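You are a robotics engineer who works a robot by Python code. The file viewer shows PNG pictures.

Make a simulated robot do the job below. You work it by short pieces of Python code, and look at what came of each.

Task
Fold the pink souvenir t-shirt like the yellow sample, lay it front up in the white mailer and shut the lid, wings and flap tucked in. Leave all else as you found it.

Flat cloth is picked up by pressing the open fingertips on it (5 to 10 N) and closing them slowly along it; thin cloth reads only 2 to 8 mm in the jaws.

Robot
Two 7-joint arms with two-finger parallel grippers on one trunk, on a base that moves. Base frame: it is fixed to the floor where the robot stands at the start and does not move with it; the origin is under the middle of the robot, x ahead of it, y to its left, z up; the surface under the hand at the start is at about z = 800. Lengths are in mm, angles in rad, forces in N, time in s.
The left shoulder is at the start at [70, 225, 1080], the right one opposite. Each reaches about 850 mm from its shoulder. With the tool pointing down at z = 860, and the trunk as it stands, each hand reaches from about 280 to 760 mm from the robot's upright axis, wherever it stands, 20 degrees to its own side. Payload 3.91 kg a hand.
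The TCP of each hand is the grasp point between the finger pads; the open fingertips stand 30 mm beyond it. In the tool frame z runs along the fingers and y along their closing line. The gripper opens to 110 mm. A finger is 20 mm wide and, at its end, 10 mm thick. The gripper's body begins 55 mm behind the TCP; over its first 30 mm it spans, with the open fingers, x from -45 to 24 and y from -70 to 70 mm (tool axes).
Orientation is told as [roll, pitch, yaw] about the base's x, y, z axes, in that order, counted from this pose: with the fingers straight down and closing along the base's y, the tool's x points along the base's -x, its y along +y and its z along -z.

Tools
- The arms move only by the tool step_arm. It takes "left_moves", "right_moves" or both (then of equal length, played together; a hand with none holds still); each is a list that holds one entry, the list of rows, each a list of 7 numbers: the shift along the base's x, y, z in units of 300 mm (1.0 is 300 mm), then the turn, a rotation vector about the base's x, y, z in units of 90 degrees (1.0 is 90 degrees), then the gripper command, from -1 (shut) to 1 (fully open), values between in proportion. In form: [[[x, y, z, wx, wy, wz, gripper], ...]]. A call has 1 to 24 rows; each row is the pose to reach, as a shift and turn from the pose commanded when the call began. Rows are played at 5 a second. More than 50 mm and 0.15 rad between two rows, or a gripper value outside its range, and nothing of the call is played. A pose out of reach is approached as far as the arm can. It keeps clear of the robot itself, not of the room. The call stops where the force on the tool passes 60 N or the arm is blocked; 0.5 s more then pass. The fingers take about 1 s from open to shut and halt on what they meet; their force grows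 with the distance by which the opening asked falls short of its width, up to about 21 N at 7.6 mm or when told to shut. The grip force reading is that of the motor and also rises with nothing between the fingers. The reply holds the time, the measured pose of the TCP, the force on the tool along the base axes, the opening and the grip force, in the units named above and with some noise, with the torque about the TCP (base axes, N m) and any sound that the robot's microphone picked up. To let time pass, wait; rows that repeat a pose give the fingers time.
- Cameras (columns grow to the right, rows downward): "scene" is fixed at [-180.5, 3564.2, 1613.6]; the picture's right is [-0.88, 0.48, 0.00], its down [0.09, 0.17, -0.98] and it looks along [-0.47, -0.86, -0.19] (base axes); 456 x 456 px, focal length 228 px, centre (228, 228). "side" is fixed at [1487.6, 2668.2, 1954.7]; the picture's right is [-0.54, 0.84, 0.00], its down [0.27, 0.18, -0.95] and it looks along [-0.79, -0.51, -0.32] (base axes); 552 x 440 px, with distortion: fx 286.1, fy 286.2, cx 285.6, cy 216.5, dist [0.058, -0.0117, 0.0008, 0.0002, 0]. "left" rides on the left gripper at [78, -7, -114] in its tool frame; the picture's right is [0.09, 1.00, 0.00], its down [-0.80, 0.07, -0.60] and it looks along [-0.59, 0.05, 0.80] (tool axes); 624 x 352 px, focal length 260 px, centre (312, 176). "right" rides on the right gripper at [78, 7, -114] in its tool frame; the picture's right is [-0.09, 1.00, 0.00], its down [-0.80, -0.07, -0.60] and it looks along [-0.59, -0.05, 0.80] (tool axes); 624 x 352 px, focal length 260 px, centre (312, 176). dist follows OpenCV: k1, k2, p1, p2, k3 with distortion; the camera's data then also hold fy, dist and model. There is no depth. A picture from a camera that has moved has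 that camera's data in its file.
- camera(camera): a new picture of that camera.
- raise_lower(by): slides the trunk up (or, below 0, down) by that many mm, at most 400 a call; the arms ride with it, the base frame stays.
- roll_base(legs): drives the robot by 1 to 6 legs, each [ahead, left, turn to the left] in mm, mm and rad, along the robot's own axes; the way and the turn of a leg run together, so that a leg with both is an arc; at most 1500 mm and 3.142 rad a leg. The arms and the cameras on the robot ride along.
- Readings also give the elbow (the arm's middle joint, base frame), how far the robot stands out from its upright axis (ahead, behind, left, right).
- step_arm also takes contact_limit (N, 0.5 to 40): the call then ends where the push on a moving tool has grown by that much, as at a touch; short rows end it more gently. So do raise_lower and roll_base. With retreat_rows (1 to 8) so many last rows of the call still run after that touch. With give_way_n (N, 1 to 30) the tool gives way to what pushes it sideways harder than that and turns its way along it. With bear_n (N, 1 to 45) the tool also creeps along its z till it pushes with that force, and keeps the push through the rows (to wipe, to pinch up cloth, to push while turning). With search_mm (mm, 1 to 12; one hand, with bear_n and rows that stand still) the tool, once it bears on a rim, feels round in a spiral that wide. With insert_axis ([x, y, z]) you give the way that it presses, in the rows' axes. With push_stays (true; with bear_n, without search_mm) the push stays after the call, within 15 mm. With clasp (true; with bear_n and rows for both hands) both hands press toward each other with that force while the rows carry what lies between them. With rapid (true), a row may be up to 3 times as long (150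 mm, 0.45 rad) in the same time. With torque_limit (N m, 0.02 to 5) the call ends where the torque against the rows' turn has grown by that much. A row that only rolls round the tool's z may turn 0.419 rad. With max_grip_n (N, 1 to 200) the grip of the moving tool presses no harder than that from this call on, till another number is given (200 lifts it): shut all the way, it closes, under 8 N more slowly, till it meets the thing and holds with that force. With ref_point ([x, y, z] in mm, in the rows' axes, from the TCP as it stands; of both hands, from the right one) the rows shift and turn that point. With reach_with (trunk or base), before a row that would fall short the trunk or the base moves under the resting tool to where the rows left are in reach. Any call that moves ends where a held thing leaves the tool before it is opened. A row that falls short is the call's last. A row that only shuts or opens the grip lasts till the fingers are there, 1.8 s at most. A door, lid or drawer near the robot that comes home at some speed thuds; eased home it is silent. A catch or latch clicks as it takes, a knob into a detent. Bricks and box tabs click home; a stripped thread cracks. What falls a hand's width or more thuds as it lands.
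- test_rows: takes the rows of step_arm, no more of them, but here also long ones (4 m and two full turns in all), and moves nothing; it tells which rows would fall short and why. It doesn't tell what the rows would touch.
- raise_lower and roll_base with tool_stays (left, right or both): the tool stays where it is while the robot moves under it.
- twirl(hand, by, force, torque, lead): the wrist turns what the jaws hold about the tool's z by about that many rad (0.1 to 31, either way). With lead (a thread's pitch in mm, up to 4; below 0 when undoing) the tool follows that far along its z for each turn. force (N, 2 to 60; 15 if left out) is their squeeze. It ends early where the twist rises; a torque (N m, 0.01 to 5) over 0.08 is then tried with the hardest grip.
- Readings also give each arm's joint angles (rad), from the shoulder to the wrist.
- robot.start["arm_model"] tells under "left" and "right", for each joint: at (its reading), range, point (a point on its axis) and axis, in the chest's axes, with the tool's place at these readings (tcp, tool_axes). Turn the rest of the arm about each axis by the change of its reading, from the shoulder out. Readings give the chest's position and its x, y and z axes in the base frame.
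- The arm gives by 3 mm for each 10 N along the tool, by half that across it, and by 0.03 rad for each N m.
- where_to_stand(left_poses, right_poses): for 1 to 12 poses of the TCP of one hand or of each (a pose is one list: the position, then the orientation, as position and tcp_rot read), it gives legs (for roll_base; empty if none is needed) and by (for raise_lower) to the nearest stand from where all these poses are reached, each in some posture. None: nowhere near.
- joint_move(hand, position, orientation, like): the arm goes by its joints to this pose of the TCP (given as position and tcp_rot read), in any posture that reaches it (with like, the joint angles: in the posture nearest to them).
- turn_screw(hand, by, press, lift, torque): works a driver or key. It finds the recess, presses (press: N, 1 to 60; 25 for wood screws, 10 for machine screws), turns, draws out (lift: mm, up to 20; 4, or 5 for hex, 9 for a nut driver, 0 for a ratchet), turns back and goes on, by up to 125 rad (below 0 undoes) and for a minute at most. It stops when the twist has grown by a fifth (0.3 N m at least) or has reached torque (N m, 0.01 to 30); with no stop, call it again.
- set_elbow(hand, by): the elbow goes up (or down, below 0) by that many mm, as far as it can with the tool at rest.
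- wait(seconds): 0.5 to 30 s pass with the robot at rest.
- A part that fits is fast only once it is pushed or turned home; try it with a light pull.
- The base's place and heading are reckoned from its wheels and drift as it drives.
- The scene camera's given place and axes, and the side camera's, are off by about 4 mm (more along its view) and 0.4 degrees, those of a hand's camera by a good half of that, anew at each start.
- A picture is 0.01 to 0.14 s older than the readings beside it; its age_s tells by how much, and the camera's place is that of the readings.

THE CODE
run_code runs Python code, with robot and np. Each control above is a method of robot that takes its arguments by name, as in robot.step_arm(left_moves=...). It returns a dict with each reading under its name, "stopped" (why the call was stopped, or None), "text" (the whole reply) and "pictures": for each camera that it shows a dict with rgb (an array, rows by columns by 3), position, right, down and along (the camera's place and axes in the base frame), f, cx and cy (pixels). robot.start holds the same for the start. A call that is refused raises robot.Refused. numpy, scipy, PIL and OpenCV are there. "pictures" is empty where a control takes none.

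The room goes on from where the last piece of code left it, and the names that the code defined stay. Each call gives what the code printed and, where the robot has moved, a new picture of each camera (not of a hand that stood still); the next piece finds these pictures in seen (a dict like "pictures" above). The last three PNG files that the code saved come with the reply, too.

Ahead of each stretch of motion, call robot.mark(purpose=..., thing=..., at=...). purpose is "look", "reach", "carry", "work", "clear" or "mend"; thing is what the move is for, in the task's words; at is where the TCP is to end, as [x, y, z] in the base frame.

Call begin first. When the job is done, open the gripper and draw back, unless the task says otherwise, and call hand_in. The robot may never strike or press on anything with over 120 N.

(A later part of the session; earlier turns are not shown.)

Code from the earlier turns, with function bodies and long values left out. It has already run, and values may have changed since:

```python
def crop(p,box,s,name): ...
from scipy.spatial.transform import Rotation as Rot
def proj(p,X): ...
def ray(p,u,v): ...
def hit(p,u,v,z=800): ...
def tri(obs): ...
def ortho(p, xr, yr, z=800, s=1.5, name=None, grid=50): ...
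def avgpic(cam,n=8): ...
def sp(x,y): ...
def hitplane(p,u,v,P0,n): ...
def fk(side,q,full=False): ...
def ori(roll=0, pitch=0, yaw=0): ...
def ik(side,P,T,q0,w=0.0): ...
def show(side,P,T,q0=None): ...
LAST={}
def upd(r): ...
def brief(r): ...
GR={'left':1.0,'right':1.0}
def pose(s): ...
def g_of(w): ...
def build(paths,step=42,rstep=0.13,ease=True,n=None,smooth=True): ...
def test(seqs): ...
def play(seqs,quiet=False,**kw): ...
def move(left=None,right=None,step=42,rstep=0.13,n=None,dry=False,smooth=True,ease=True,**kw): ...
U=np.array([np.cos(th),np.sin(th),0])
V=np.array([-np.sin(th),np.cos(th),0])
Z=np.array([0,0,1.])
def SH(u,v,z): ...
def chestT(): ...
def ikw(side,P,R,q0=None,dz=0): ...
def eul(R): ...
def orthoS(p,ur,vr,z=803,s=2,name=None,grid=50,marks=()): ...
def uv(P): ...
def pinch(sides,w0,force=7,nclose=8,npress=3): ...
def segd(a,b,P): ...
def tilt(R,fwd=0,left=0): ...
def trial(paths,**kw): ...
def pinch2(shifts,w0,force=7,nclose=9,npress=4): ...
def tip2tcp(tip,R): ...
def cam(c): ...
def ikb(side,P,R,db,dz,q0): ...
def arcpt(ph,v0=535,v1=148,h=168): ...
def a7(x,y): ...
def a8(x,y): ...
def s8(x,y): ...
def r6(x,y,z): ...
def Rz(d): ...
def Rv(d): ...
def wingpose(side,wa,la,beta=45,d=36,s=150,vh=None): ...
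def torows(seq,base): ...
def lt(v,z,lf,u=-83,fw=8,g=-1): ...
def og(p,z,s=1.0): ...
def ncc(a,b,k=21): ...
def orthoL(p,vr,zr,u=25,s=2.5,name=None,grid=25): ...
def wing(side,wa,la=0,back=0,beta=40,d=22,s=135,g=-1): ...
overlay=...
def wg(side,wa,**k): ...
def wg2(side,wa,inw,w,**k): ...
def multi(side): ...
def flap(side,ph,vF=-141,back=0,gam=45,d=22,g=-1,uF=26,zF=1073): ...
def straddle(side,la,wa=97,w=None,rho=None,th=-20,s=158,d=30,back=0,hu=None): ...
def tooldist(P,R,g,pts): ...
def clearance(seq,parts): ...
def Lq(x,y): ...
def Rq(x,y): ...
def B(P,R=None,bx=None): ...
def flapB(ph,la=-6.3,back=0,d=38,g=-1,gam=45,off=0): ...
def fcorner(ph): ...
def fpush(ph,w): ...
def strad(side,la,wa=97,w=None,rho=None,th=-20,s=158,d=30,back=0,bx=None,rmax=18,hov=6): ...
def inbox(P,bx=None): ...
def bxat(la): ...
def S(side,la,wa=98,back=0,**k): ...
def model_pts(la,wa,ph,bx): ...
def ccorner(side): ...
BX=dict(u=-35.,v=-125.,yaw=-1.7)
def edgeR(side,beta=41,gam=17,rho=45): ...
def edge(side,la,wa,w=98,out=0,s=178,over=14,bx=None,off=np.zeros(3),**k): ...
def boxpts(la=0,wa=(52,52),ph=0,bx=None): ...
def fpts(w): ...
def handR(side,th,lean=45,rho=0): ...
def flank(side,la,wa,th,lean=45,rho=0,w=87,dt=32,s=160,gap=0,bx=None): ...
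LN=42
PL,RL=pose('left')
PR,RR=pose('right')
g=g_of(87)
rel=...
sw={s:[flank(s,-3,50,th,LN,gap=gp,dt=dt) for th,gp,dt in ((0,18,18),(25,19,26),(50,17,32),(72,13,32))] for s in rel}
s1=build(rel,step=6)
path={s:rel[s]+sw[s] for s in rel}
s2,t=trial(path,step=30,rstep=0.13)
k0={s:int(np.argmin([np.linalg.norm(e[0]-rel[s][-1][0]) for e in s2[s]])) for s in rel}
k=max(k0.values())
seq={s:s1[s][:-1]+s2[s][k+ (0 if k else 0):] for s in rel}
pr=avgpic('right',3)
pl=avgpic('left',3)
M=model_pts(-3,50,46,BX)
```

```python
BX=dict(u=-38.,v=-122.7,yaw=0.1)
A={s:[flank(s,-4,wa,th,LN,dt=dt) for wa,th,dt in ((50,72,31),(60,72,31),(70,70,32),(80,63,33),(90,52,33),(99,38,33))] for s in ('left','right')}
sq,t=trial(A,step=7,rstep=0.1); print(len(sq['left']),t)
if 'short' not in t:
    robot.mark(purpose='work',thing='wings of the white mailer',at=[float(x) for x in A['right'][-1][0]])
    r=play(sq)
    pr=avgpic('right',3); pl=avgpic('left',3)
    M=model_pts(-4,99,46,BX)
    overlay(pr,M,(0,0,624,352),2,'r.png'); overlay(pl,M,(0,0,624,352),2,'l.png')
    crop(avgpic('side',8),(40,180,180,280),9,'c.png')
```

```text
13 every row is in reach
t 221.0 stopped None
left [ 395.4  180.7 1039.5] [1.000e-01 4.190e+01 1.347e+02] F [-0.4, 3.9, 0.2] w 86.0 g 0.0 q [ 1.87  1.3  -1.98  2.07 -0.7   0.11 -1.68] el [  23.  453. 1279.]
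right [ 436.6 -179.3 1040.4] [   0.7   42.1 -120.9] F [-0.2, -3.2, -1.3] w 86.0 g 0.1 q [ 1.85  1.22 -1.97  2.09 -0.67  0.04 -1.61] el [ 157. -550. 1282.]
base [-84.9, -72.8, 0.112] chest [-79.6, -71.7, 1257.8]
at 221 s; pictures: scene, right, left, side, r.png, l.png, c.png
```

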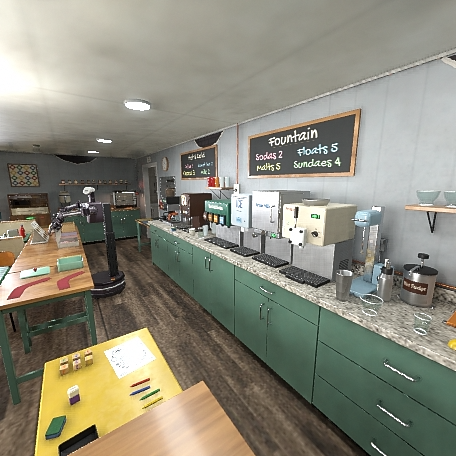

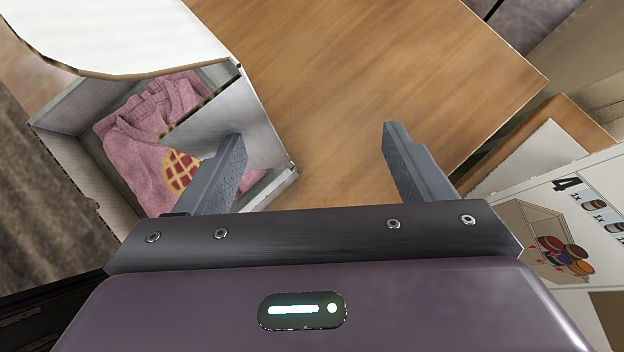

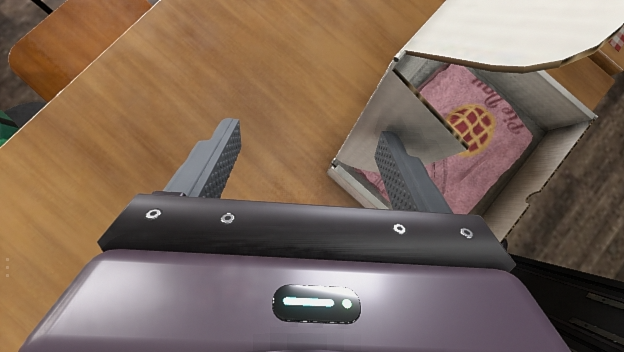

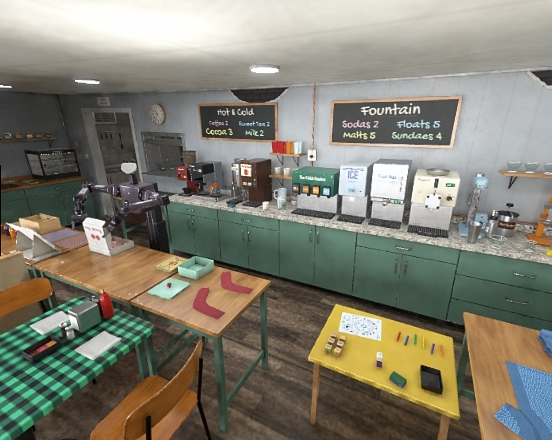

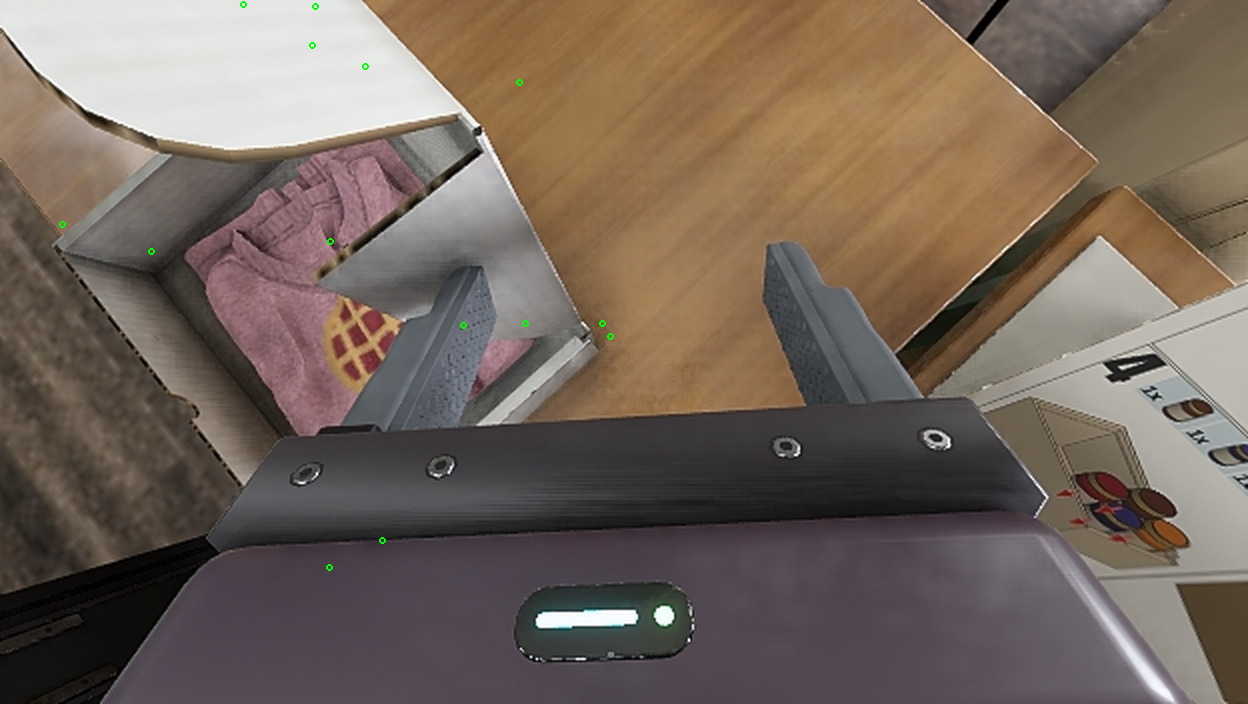

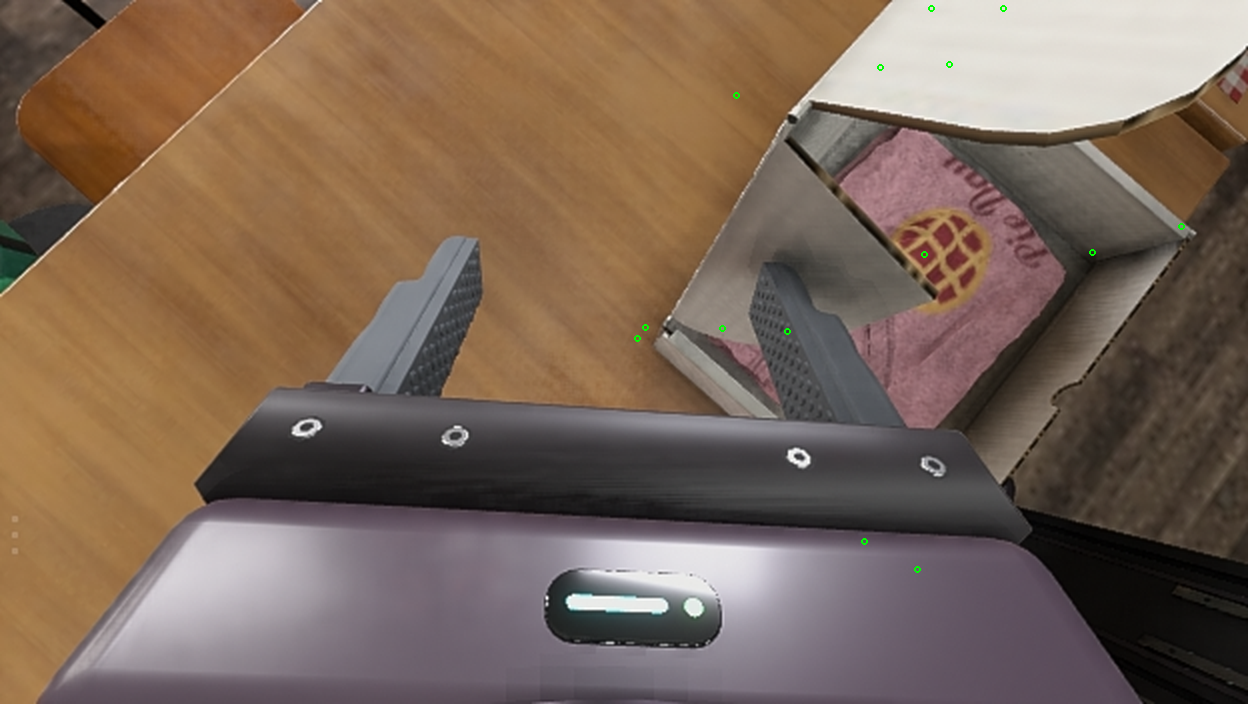

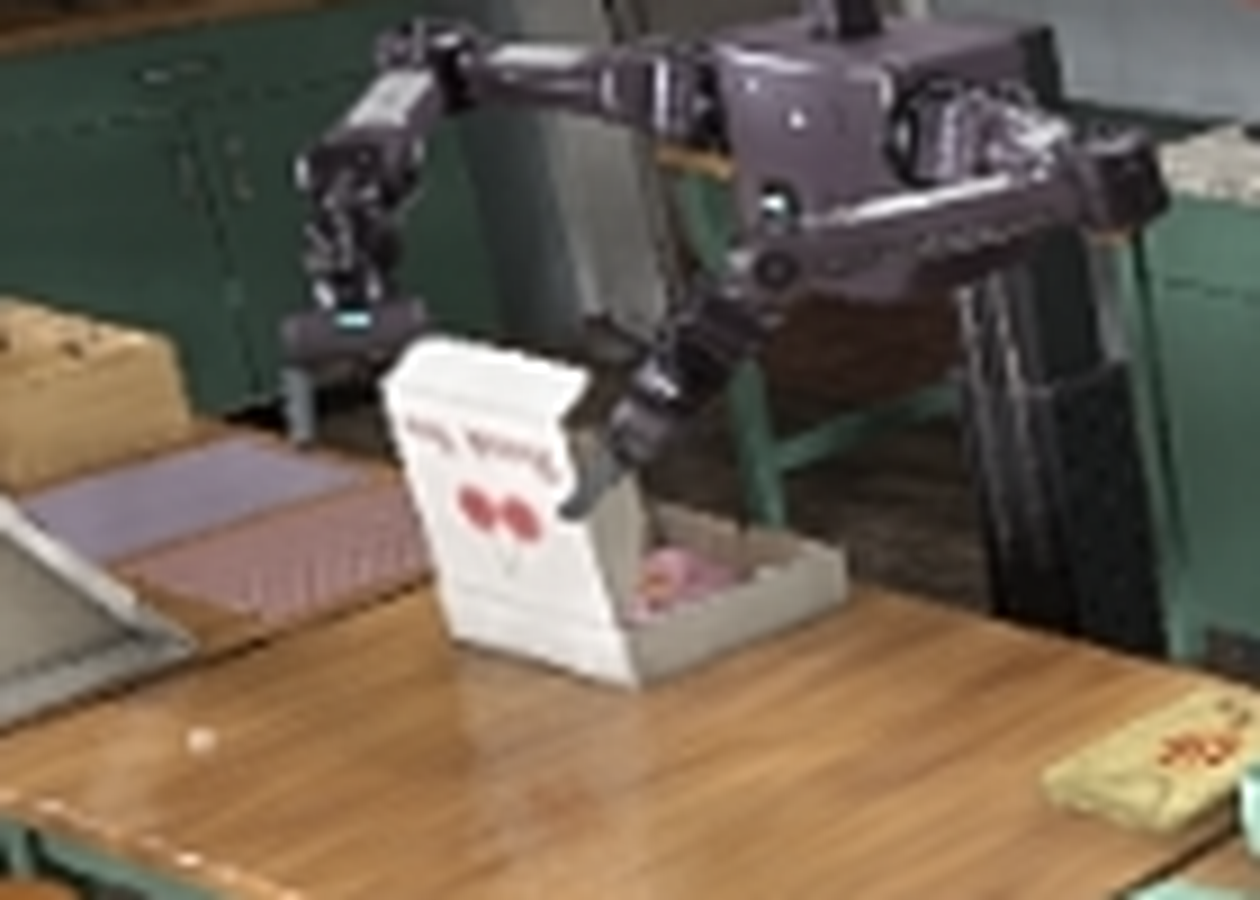

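```python
mR={};mL={}
for n,(a,b,z) in dict(lidc=(478,131,1075),wtop=(483,151,1066),wout=(317,280,1058),hinge=(587,333,864),bot=(597,350,800),farfront=(54,245,864)).items():
    mR[n]=inbox(hit(pr,a/2,b/2,z)); print('R',n,mR[n])
for n,(a,b,z) in dict(lidc=(793,119,1075),wtop=(785,139,1066),wout=(937,298,1058),hinge=(665,330,864),bot=(655,346,800),farfront=(1196,234,864)).items():
    mL[n]=inbox(hit(pl,a/2,b/2,z)); print('L',n,mL[n])
def tipref(side):
    P,R=pose(side); w=LAST[side+'_width']; x,y,z=R.T; sg=1 if side=='left' else -1
    c=-sg*y
    return P+29*z+9.5*x-c*(w/2+4), c
for s in ('left','right'): print(s,inbox(tipref(s)[0]),tipref(s)[1].round(2))
crop(pr,(130,40,330,200),5,'r.png'); crop(pl,(310,40,510,200),5,'l.png')
```

```text
R lidc [   0.8 -135.2  213. ]
R wtop [  -0.4 -133.8  204. ]
R wout [ -49.8 -125.8  196. ]
R hinge [ -10.9 -143.6    2. ]
R bot [ -14.  -146.2  -62. ]
R farfront [-231.1  135.3    2. ]
L lidc [  2.4 128.8 213. ]
L wtop [  1.4 127.4 204. ]
L wout [-50.4 127.  196. ]
L hinge [ -9.9 138.8   2. ]
L bot [-13.2 140.1 -62. ]
L farfront [-229.1 -145.7    2. ]
left [-21.7 130.7 162.3] [ 0.71  0.7  -0.  ]
right [ -23.4 -132.1  162.8] [ 0.85 -0.52  0.01]
at 221 s; pictures: r.png, l.png
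```

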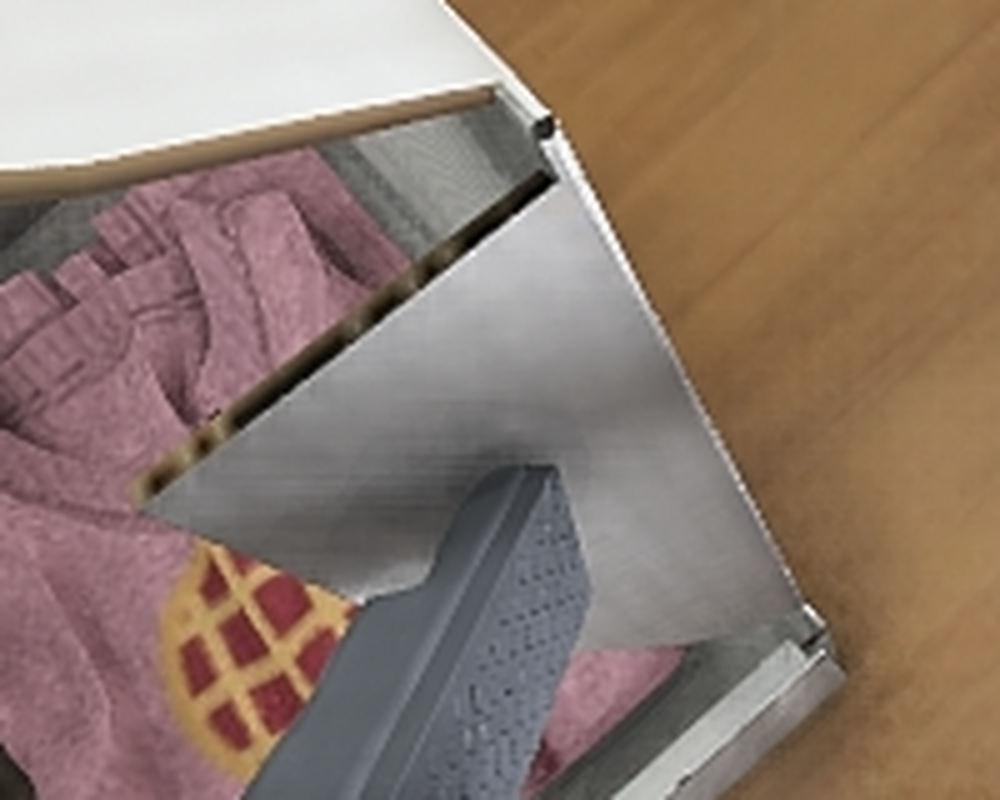

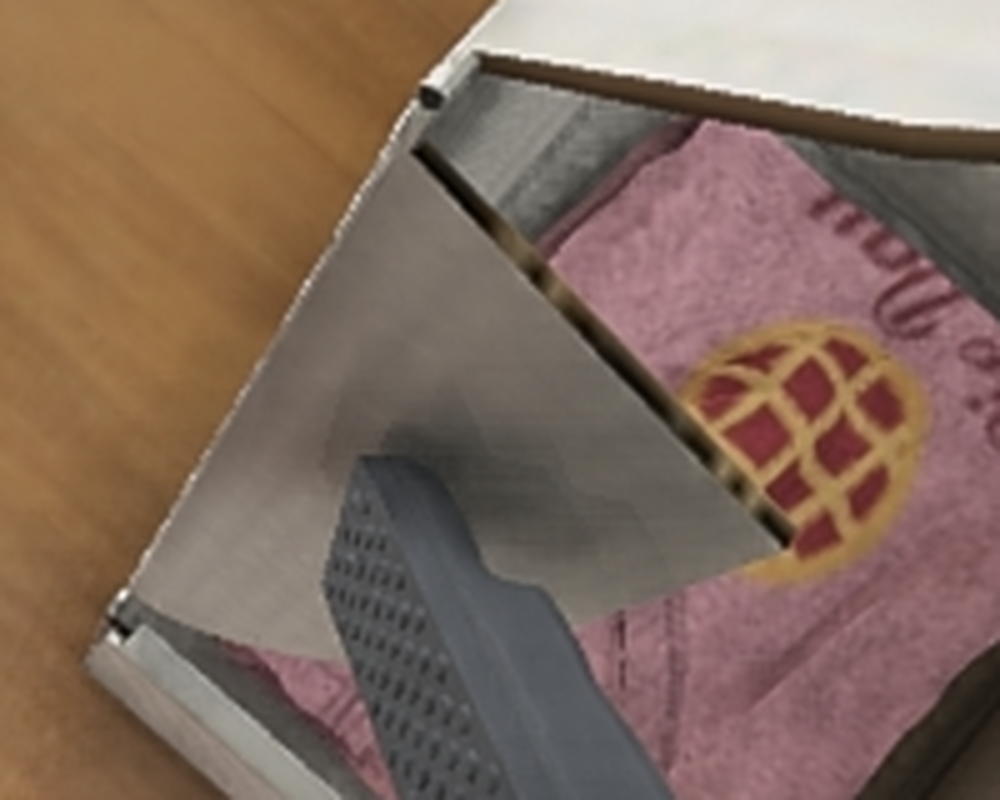

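```python
BX=dict(u=-49.5,v=-125.5,yaw=-0.2); la0=-3.3
def contact(side):
    ref,c=tipref(side); return ref-4*c
def lower(side,dla,shift=np.zeros(3),sq=0,P0R0=None,C0=None):
    P0,R0=P0R0 or pose(side); C0=contact(side) if C0 is None else C0; sg=1 if side=='left' else -1
    H=B(np.zeros(3)); ax=Rz(BX['yaw'])@V
    C=H+Rot.from_rotvec(ax*np.radians(-dla)).as_matrix()@(C0-H)
    return (P0+C-C0+shift-sg*sq*ax,R0,GR[side])
for s in ('left','right'): print(s,inbox(contact(s)))
path={'left':[lower('left',d,sq=k) for d,k in ((1,1.5),(4,3),(10,3),(17,3),(24,3),(31,3),(38,3))],
      'right':[lower('right',d) for d in (1,4,10,17,24,31,38)]}
for s in path:
    for d in (17,38,55,71): print(s,d,{k:v.replace('@0','') for k,v in clearance([lower(s,d)],boxpts(la0+d,(97,97),46)).items()})
sq,t=trial(path,step=13); print(len(sq['left']),t)
print(trial({s:[lower(s,d,shift=U*sh) for d,sh in ((38,0),(55,0),(65,10),(71,75))] for s in path})[1])
if 'short' not in t:
    robot.mark(purpose='work',thing='lid of the white mailer',at=[float(x) for x in path['right'][-1][0]])
    r=play(sq)
    pr=avgpic('right',3); pl=avgpic('left',3)
    M=model_pts(la0+38,98,46,BX)
    overlay(pr,M,(0,0,624,352),2,'r.png'); overlay(pl,M,(0,0,624,352),2,'l.png')
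    crop(avgpic('side',8),(40,180,180,280),9,'c.png')
```

```text
left [-14.1 131.  162.4]
right [ -14.4 -126.9  162.7]
left 17 {'lid': 'f20 b59', 'flap': 'f43 b32', 'wingL': 'f1 b52', 'wingR': 'f255 b282', 'walls': 'f136 b183'}
left 38 {'lid': 'f21 b48', 'flap': 'f33 b32', 'wingL': 'f1 b48', 'wingR': 'f255 b285', 'walls': 'f104 b153'}
left 55 {'lid': 'f21 b42', 'flap': 'f29 b39', 'wingL': 'f1 b43', 'wingR': 'f255 b287', 'walls': 'f67 b118'}
left 71 {'lid': 'f17 b42', 'flap': 'f28 b44', 'wingL': 'f0 b43', 'wingR': 'f255 b288', 'walls': 'f25 b83'}
right 17 {'lid': 'f19 b55', 'flap': 'f39 b25', 'wingL': 'f251 b278', 'wingR': 'f-1 b50', 'walls': 'f137 b182'}
right 38 {'lid': 'f20 b43', 'flap': 'f28 b25', 'wingL': 'f251 b281', 'wingR': 'f-1 b46', 'walls': 'f105 b151'}
right 55 {'lid': 'f18 b37', 'flap': 'f23 b33', 'wingL': 'f251 b282', 'wingR': 'f-2 b41', 'walls': 'f67 b115'}
right 71 {'lid': 'f12 b37', 'flap': 'f22 b39', 'wingL': 'f251 b283', 'wingR': 'f-2 b41', 'walls': 'f25 b80'}
10 every row is in reach
every row is in reach
t 223.3 stopped None
left [300.5 167.  997.9] [  0.4  42.2 134.8] F [-2.5, 4.1, 3.2] w 86.2 g 0.1 q [ 1.76  1.56 -2.03  2.35 -0.65 -0.04 -1.79] el [ -49.  462. 1252.]
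right [ 339.5 -189.1  997.4] [   0.6   42.3 -120.9] F [0.2, -3.4, 2.2] w 86.0 g 0.1 q [ 1.73  1.46 -2.02  2.37 -0.6  -0.13 -1.73] el [  94. -575. 1257.]
base [-84.9, -72.8, 0.112] chest [-81.4, -73.6, 1257.9]
at 223 s; pictures: scene, right, left, side, r.png, l.png, c.png
```

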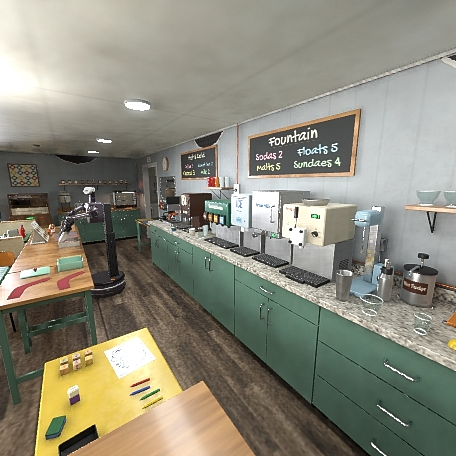

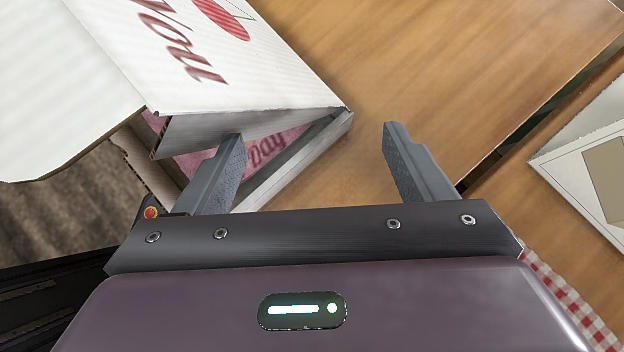

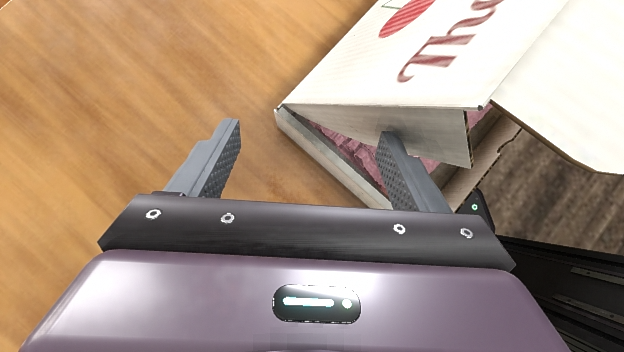

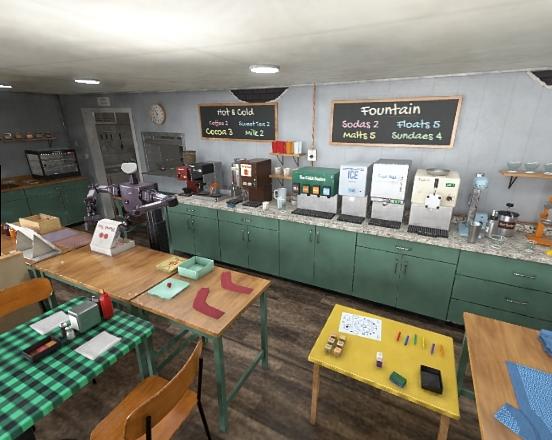

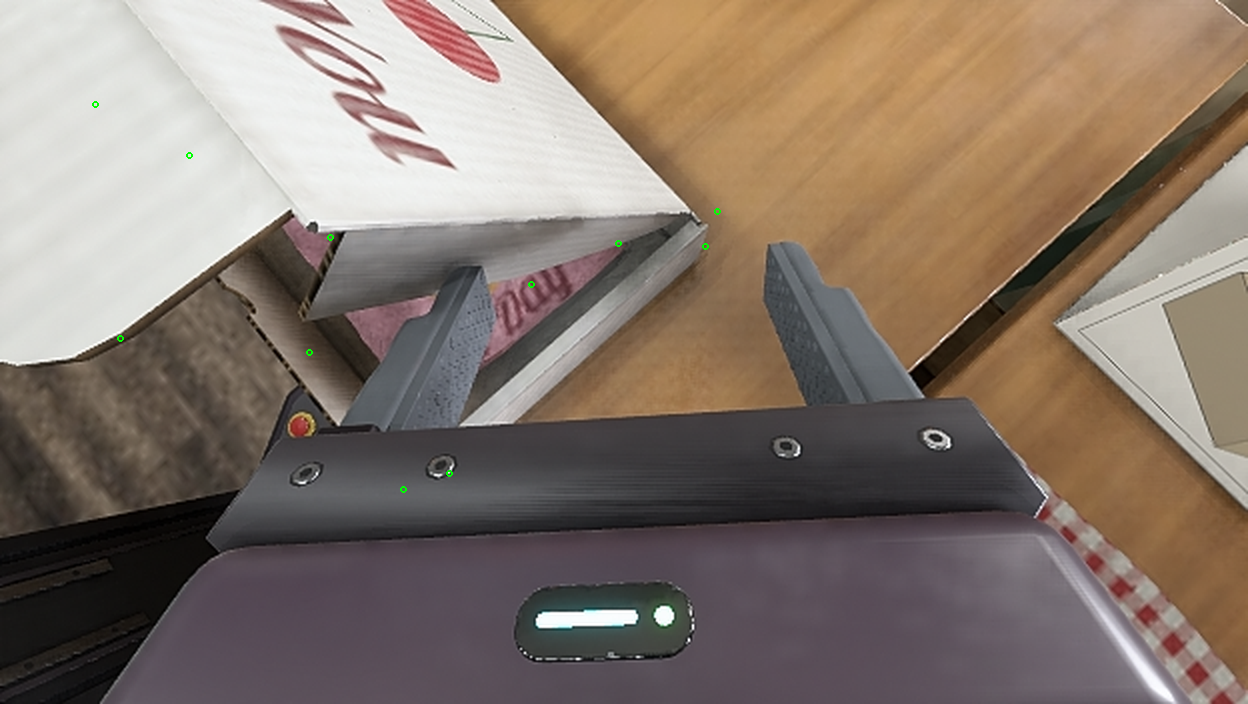

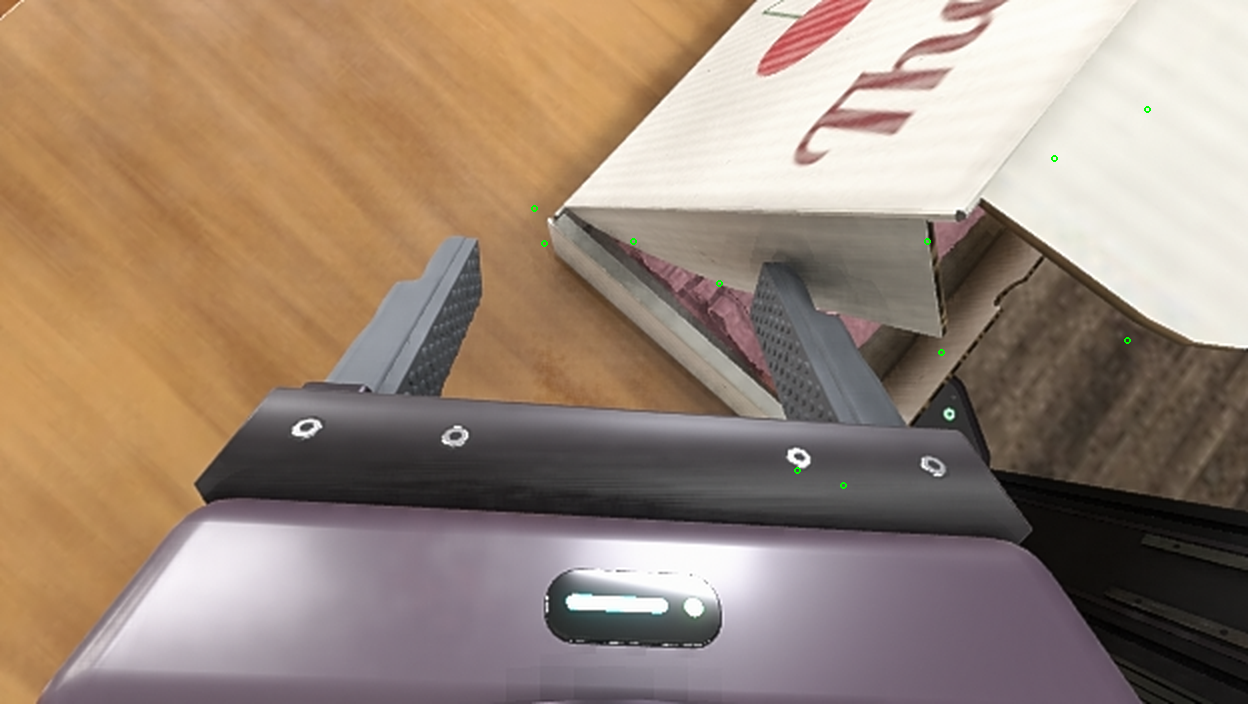

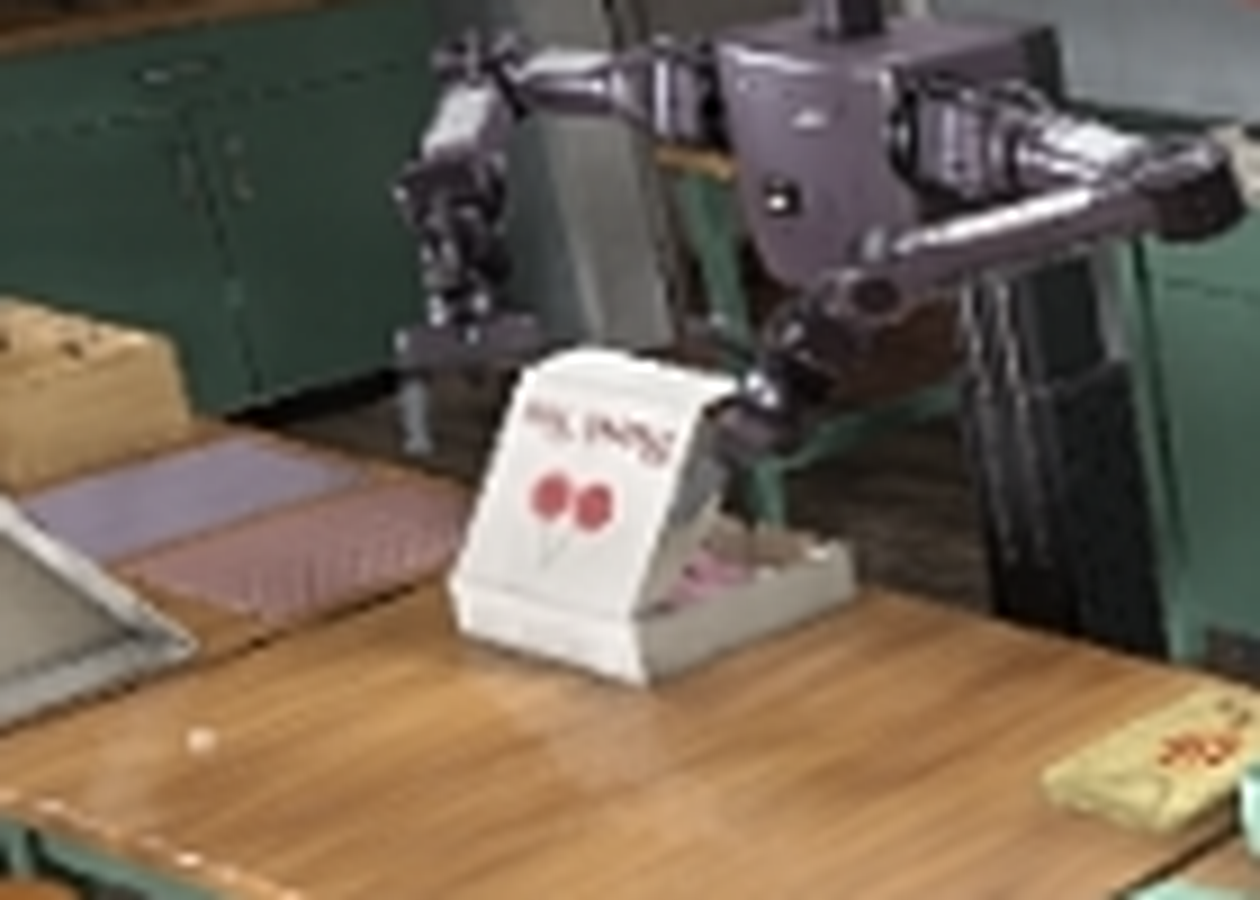

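```python
from scipy.optimize import least_squares
pr=avgpic('right',5); pl=avgpic('left',5)
crop(pr,(130,80,370,220),5,'r.png'); crop(pl,(260,80,500,220),5,'l.png')
def onV(p,a,b,v): return hitplane(p,a,b,B(v*V),Rz(BX['yaw'])@V)
for n,(a,b) in dict(lidc=(313,227),wtop=(343,231),hinge=(690,213)).items(): print('R',n,inbox(onV(pr,a/2,b/2,-132.5)))
for n,(a,b) in dict(lidc=(961,215),wtop=(928,220),hinge=(565,208)).items(): print('L',n,inbox(onV(pl,a/2,b/2,132.5)))
print('R wall',inbox(hit(pr,707/2,227/2,864)),'bot',inbox(hit(pr,702/2,258/2,800)),'L wall',inbox(hit(pl,549/2,219/2,864)),'bot',inbox(hit(pl,553/2,252/2,800)))
print('front wall',inbox(hit(pr,340/2,424/2,864)),inbox(hit(pl,915/2,420/2,864)))
for s in ('left','right'): print(s,inbox(contact(s)),LAST[s+'_contact_force'])
```

```text
R lidc [-119.4 -132.5  180.5]
R wtop [-117.2 -132.5  173.9]
R hinge [  -6.8 -132.5  -14.6]
L lidc [-118.   132.5  186.4]
L wtop [-115.8  132.5  179.7]
L hinge [-10.1 132.5  -4.4]
R wall [ -10.5 -148.     2. ] bot [  -6.8 -149.2  -62. ] L wall [ -9.9 144.3   2. ] bot [ -7.6 145.4 -62. ]
front wall [-223.6  -97.     2. ] [-226.8   92.7    2. ]
left [-110.1  128.2  121. ] [-2.5, 4.1, 3.2]
right [-112.1 -125.5  120. ] [0.2, -3.4, 2.2]
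at 223 s; pictures: r.png, l.png
```

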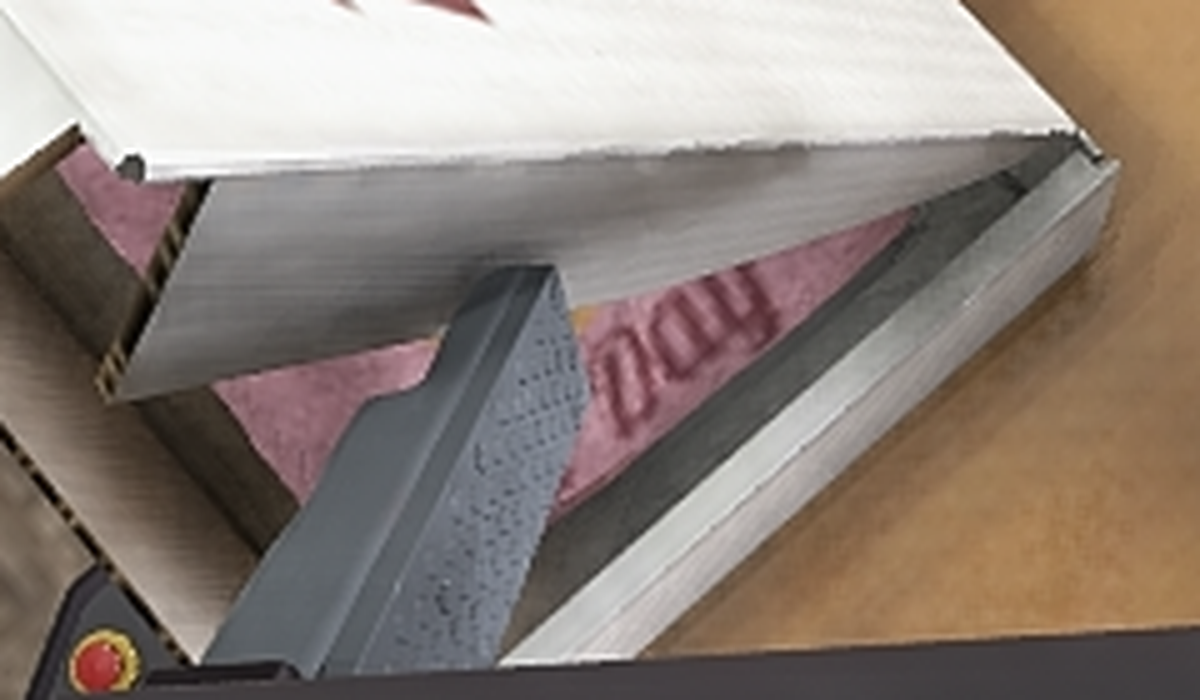

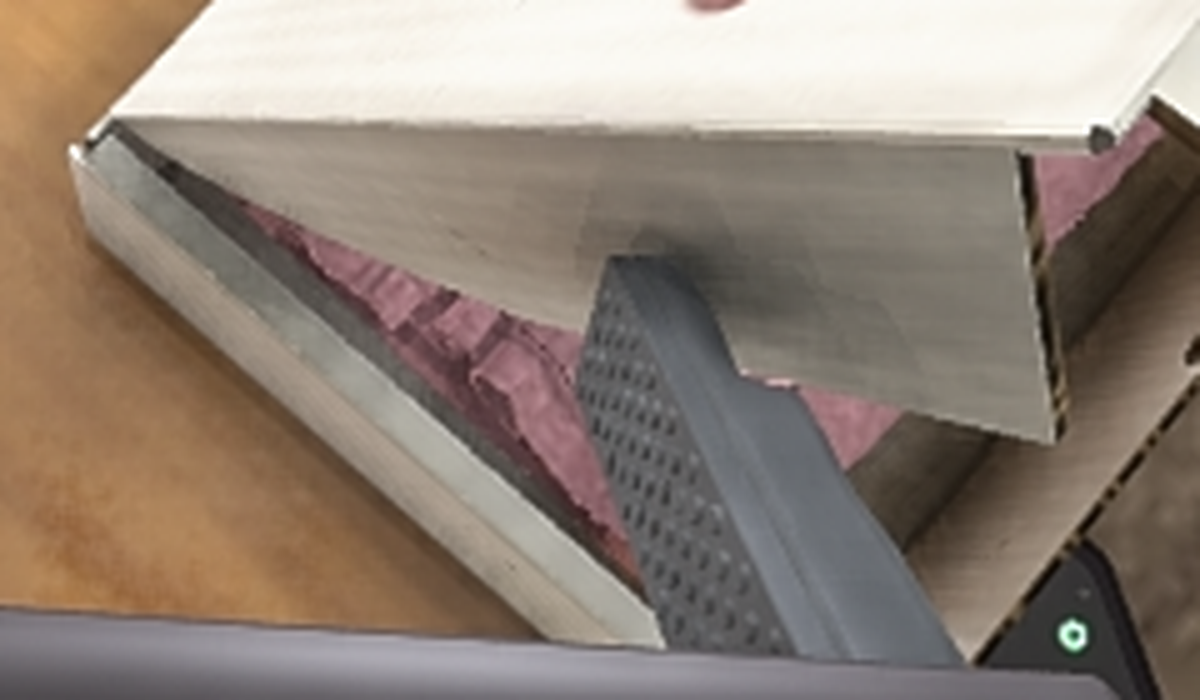

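```python
BX=dict(u=-57.5,v=-127.3,yaw=-0.1); la0=31.3
def inlid(P,la):
    d=Rv(la)@Rz(-BX['yaw'])@(P-B(2*Z)); return np.array([d@U,d@V,d[2]]).round(1)
for s,p,(a,b) in (('right',pr,(130+112/5,80+400/5)),('left',pl,(260+1057/5,80+442/5))):
    X=hitplane(p,a,b,B(2*Z+Rv(-la0)@(194*Z)),Rv(-la0)@Z); print(s,'wing corner',inlid(X,la0),'contact',inlid(contact(s),la0))
tgt=(20-BX['u'])*U+(-137-BX['v'])*V
plan=((6,0),(13,0),(20,0),(26,0.04),(31,0.2),(35,0.55),(37.5,1.0))
path={s:[lower(s,d,shift=f*tgt+0.8*(Rv(-la0-d-10)@Z)) for d,f in plan] for s in ('left','right')}
for s in path: print(s,[uv(e[0]) for e in path[s]],{k:v.replace('@0','') for k,v in clearance([lower(s,37.5)],boxpts(la0+37.5,(97,97),46)).items()})
sq,t=trial(path,step=13); print(len(sq['left']),t)
```

```text
right wing corner [ -43.3 -122.3  193.9] contact [ -27.8 -123.4  155. ]
left wing corner [-45.  130.2 194.1] contact [-25.2 130.2 154.7]
left [array([-147.6,   55.4,  987.1]), array([-160.2,   55.4,  972.3]), array([-170.9,   55.4,  956.1]), array([-175.3,   55. ,  941.3]), array([-167.9,   53.5,  928.4]), array([-144. ,   50.1,  917.7]), array([-110.8,   45.8,  911. ])] {'lid': 'f17 b39', 'flap': 'f31 b42', 'wingL': 'f0 b40', 'wingR': 'f254 b287', 'walls': 'f19 b77'}
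right [array([-150.9, -302.8,  986.4]), array([-163.3, -302.8,  971.3]), array([-173.8, -302.8,  954.9]), array([-178. , -303.2,  939.8]), array([-170.5, -304.7,  926.8]), array([-146.4, -308.1,  916.1]), array([-113.1, -312.5,  909.3])] {'lid': 'f12 b31', 'flap': 'f23 b33', 'wingL': 'f247 b279', 'wingR': 'f-4 b34', 'walls': 'f17 b71'}
13 every row is in reach
at 223 s; pictures: scene, side
```

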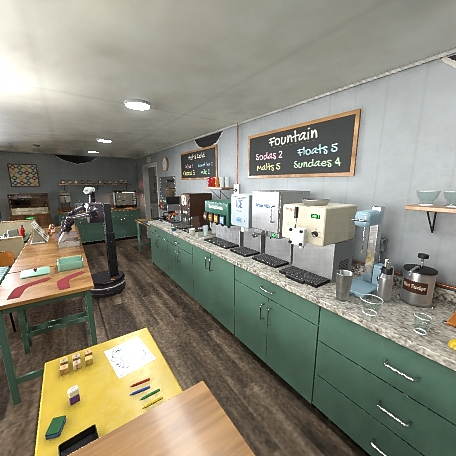

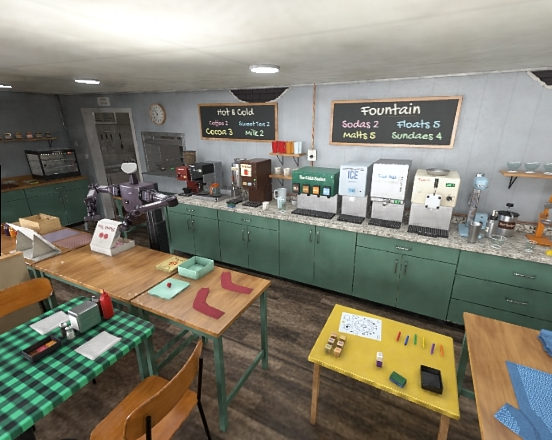

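```python
robot.mark(purpose='work',thing='lid and wings of the white mailer',at=[float(x) for x in path['right'][-1][0]])
sq=build(path,step=11)
r=play(sq)
BX=dict(u=20.,v=-137.,yaw=-0.1)
pr=avgpic('right',4); pl=avgpic('left',4)
M=model_pts(la0+37.5,98,46,BX)
overlay(pr,M,(0,0,624,352),2,'r.png'); overlay(pl,M,(0,0,624,352),2,'l.png')
crop(avgpic('side',8),(40,180,180,280),9,'c.png')
```

```text
t 226.6 stopped None
left [324.  159.8 910.2] [  0.5  41.8 134.9] F [-2.3, 3.3, 2.5] w 86.7 g 0.0 q [ 1.54  1.34 -2.13  2.14 -0.34 -0.11 -1.91] el [  12.  456. 1244.]
right [ 366.4 -195.1  908.5] [   0.4   42.1 -121.2] F [-0.1, -2.1, -0.5] w 86.4 g 0.2 q [ 1.51  1.31 -2.1   2.14 -0.33 -0.14 -1.9 ] el [ 138. -558. 1243.]
base [-84.9, -72.8, 0.112] chest [-80.2, -72.8, 1257.2]
at 227 s; pictures: scene, right, left, side, r.png, l.png, c.png
```

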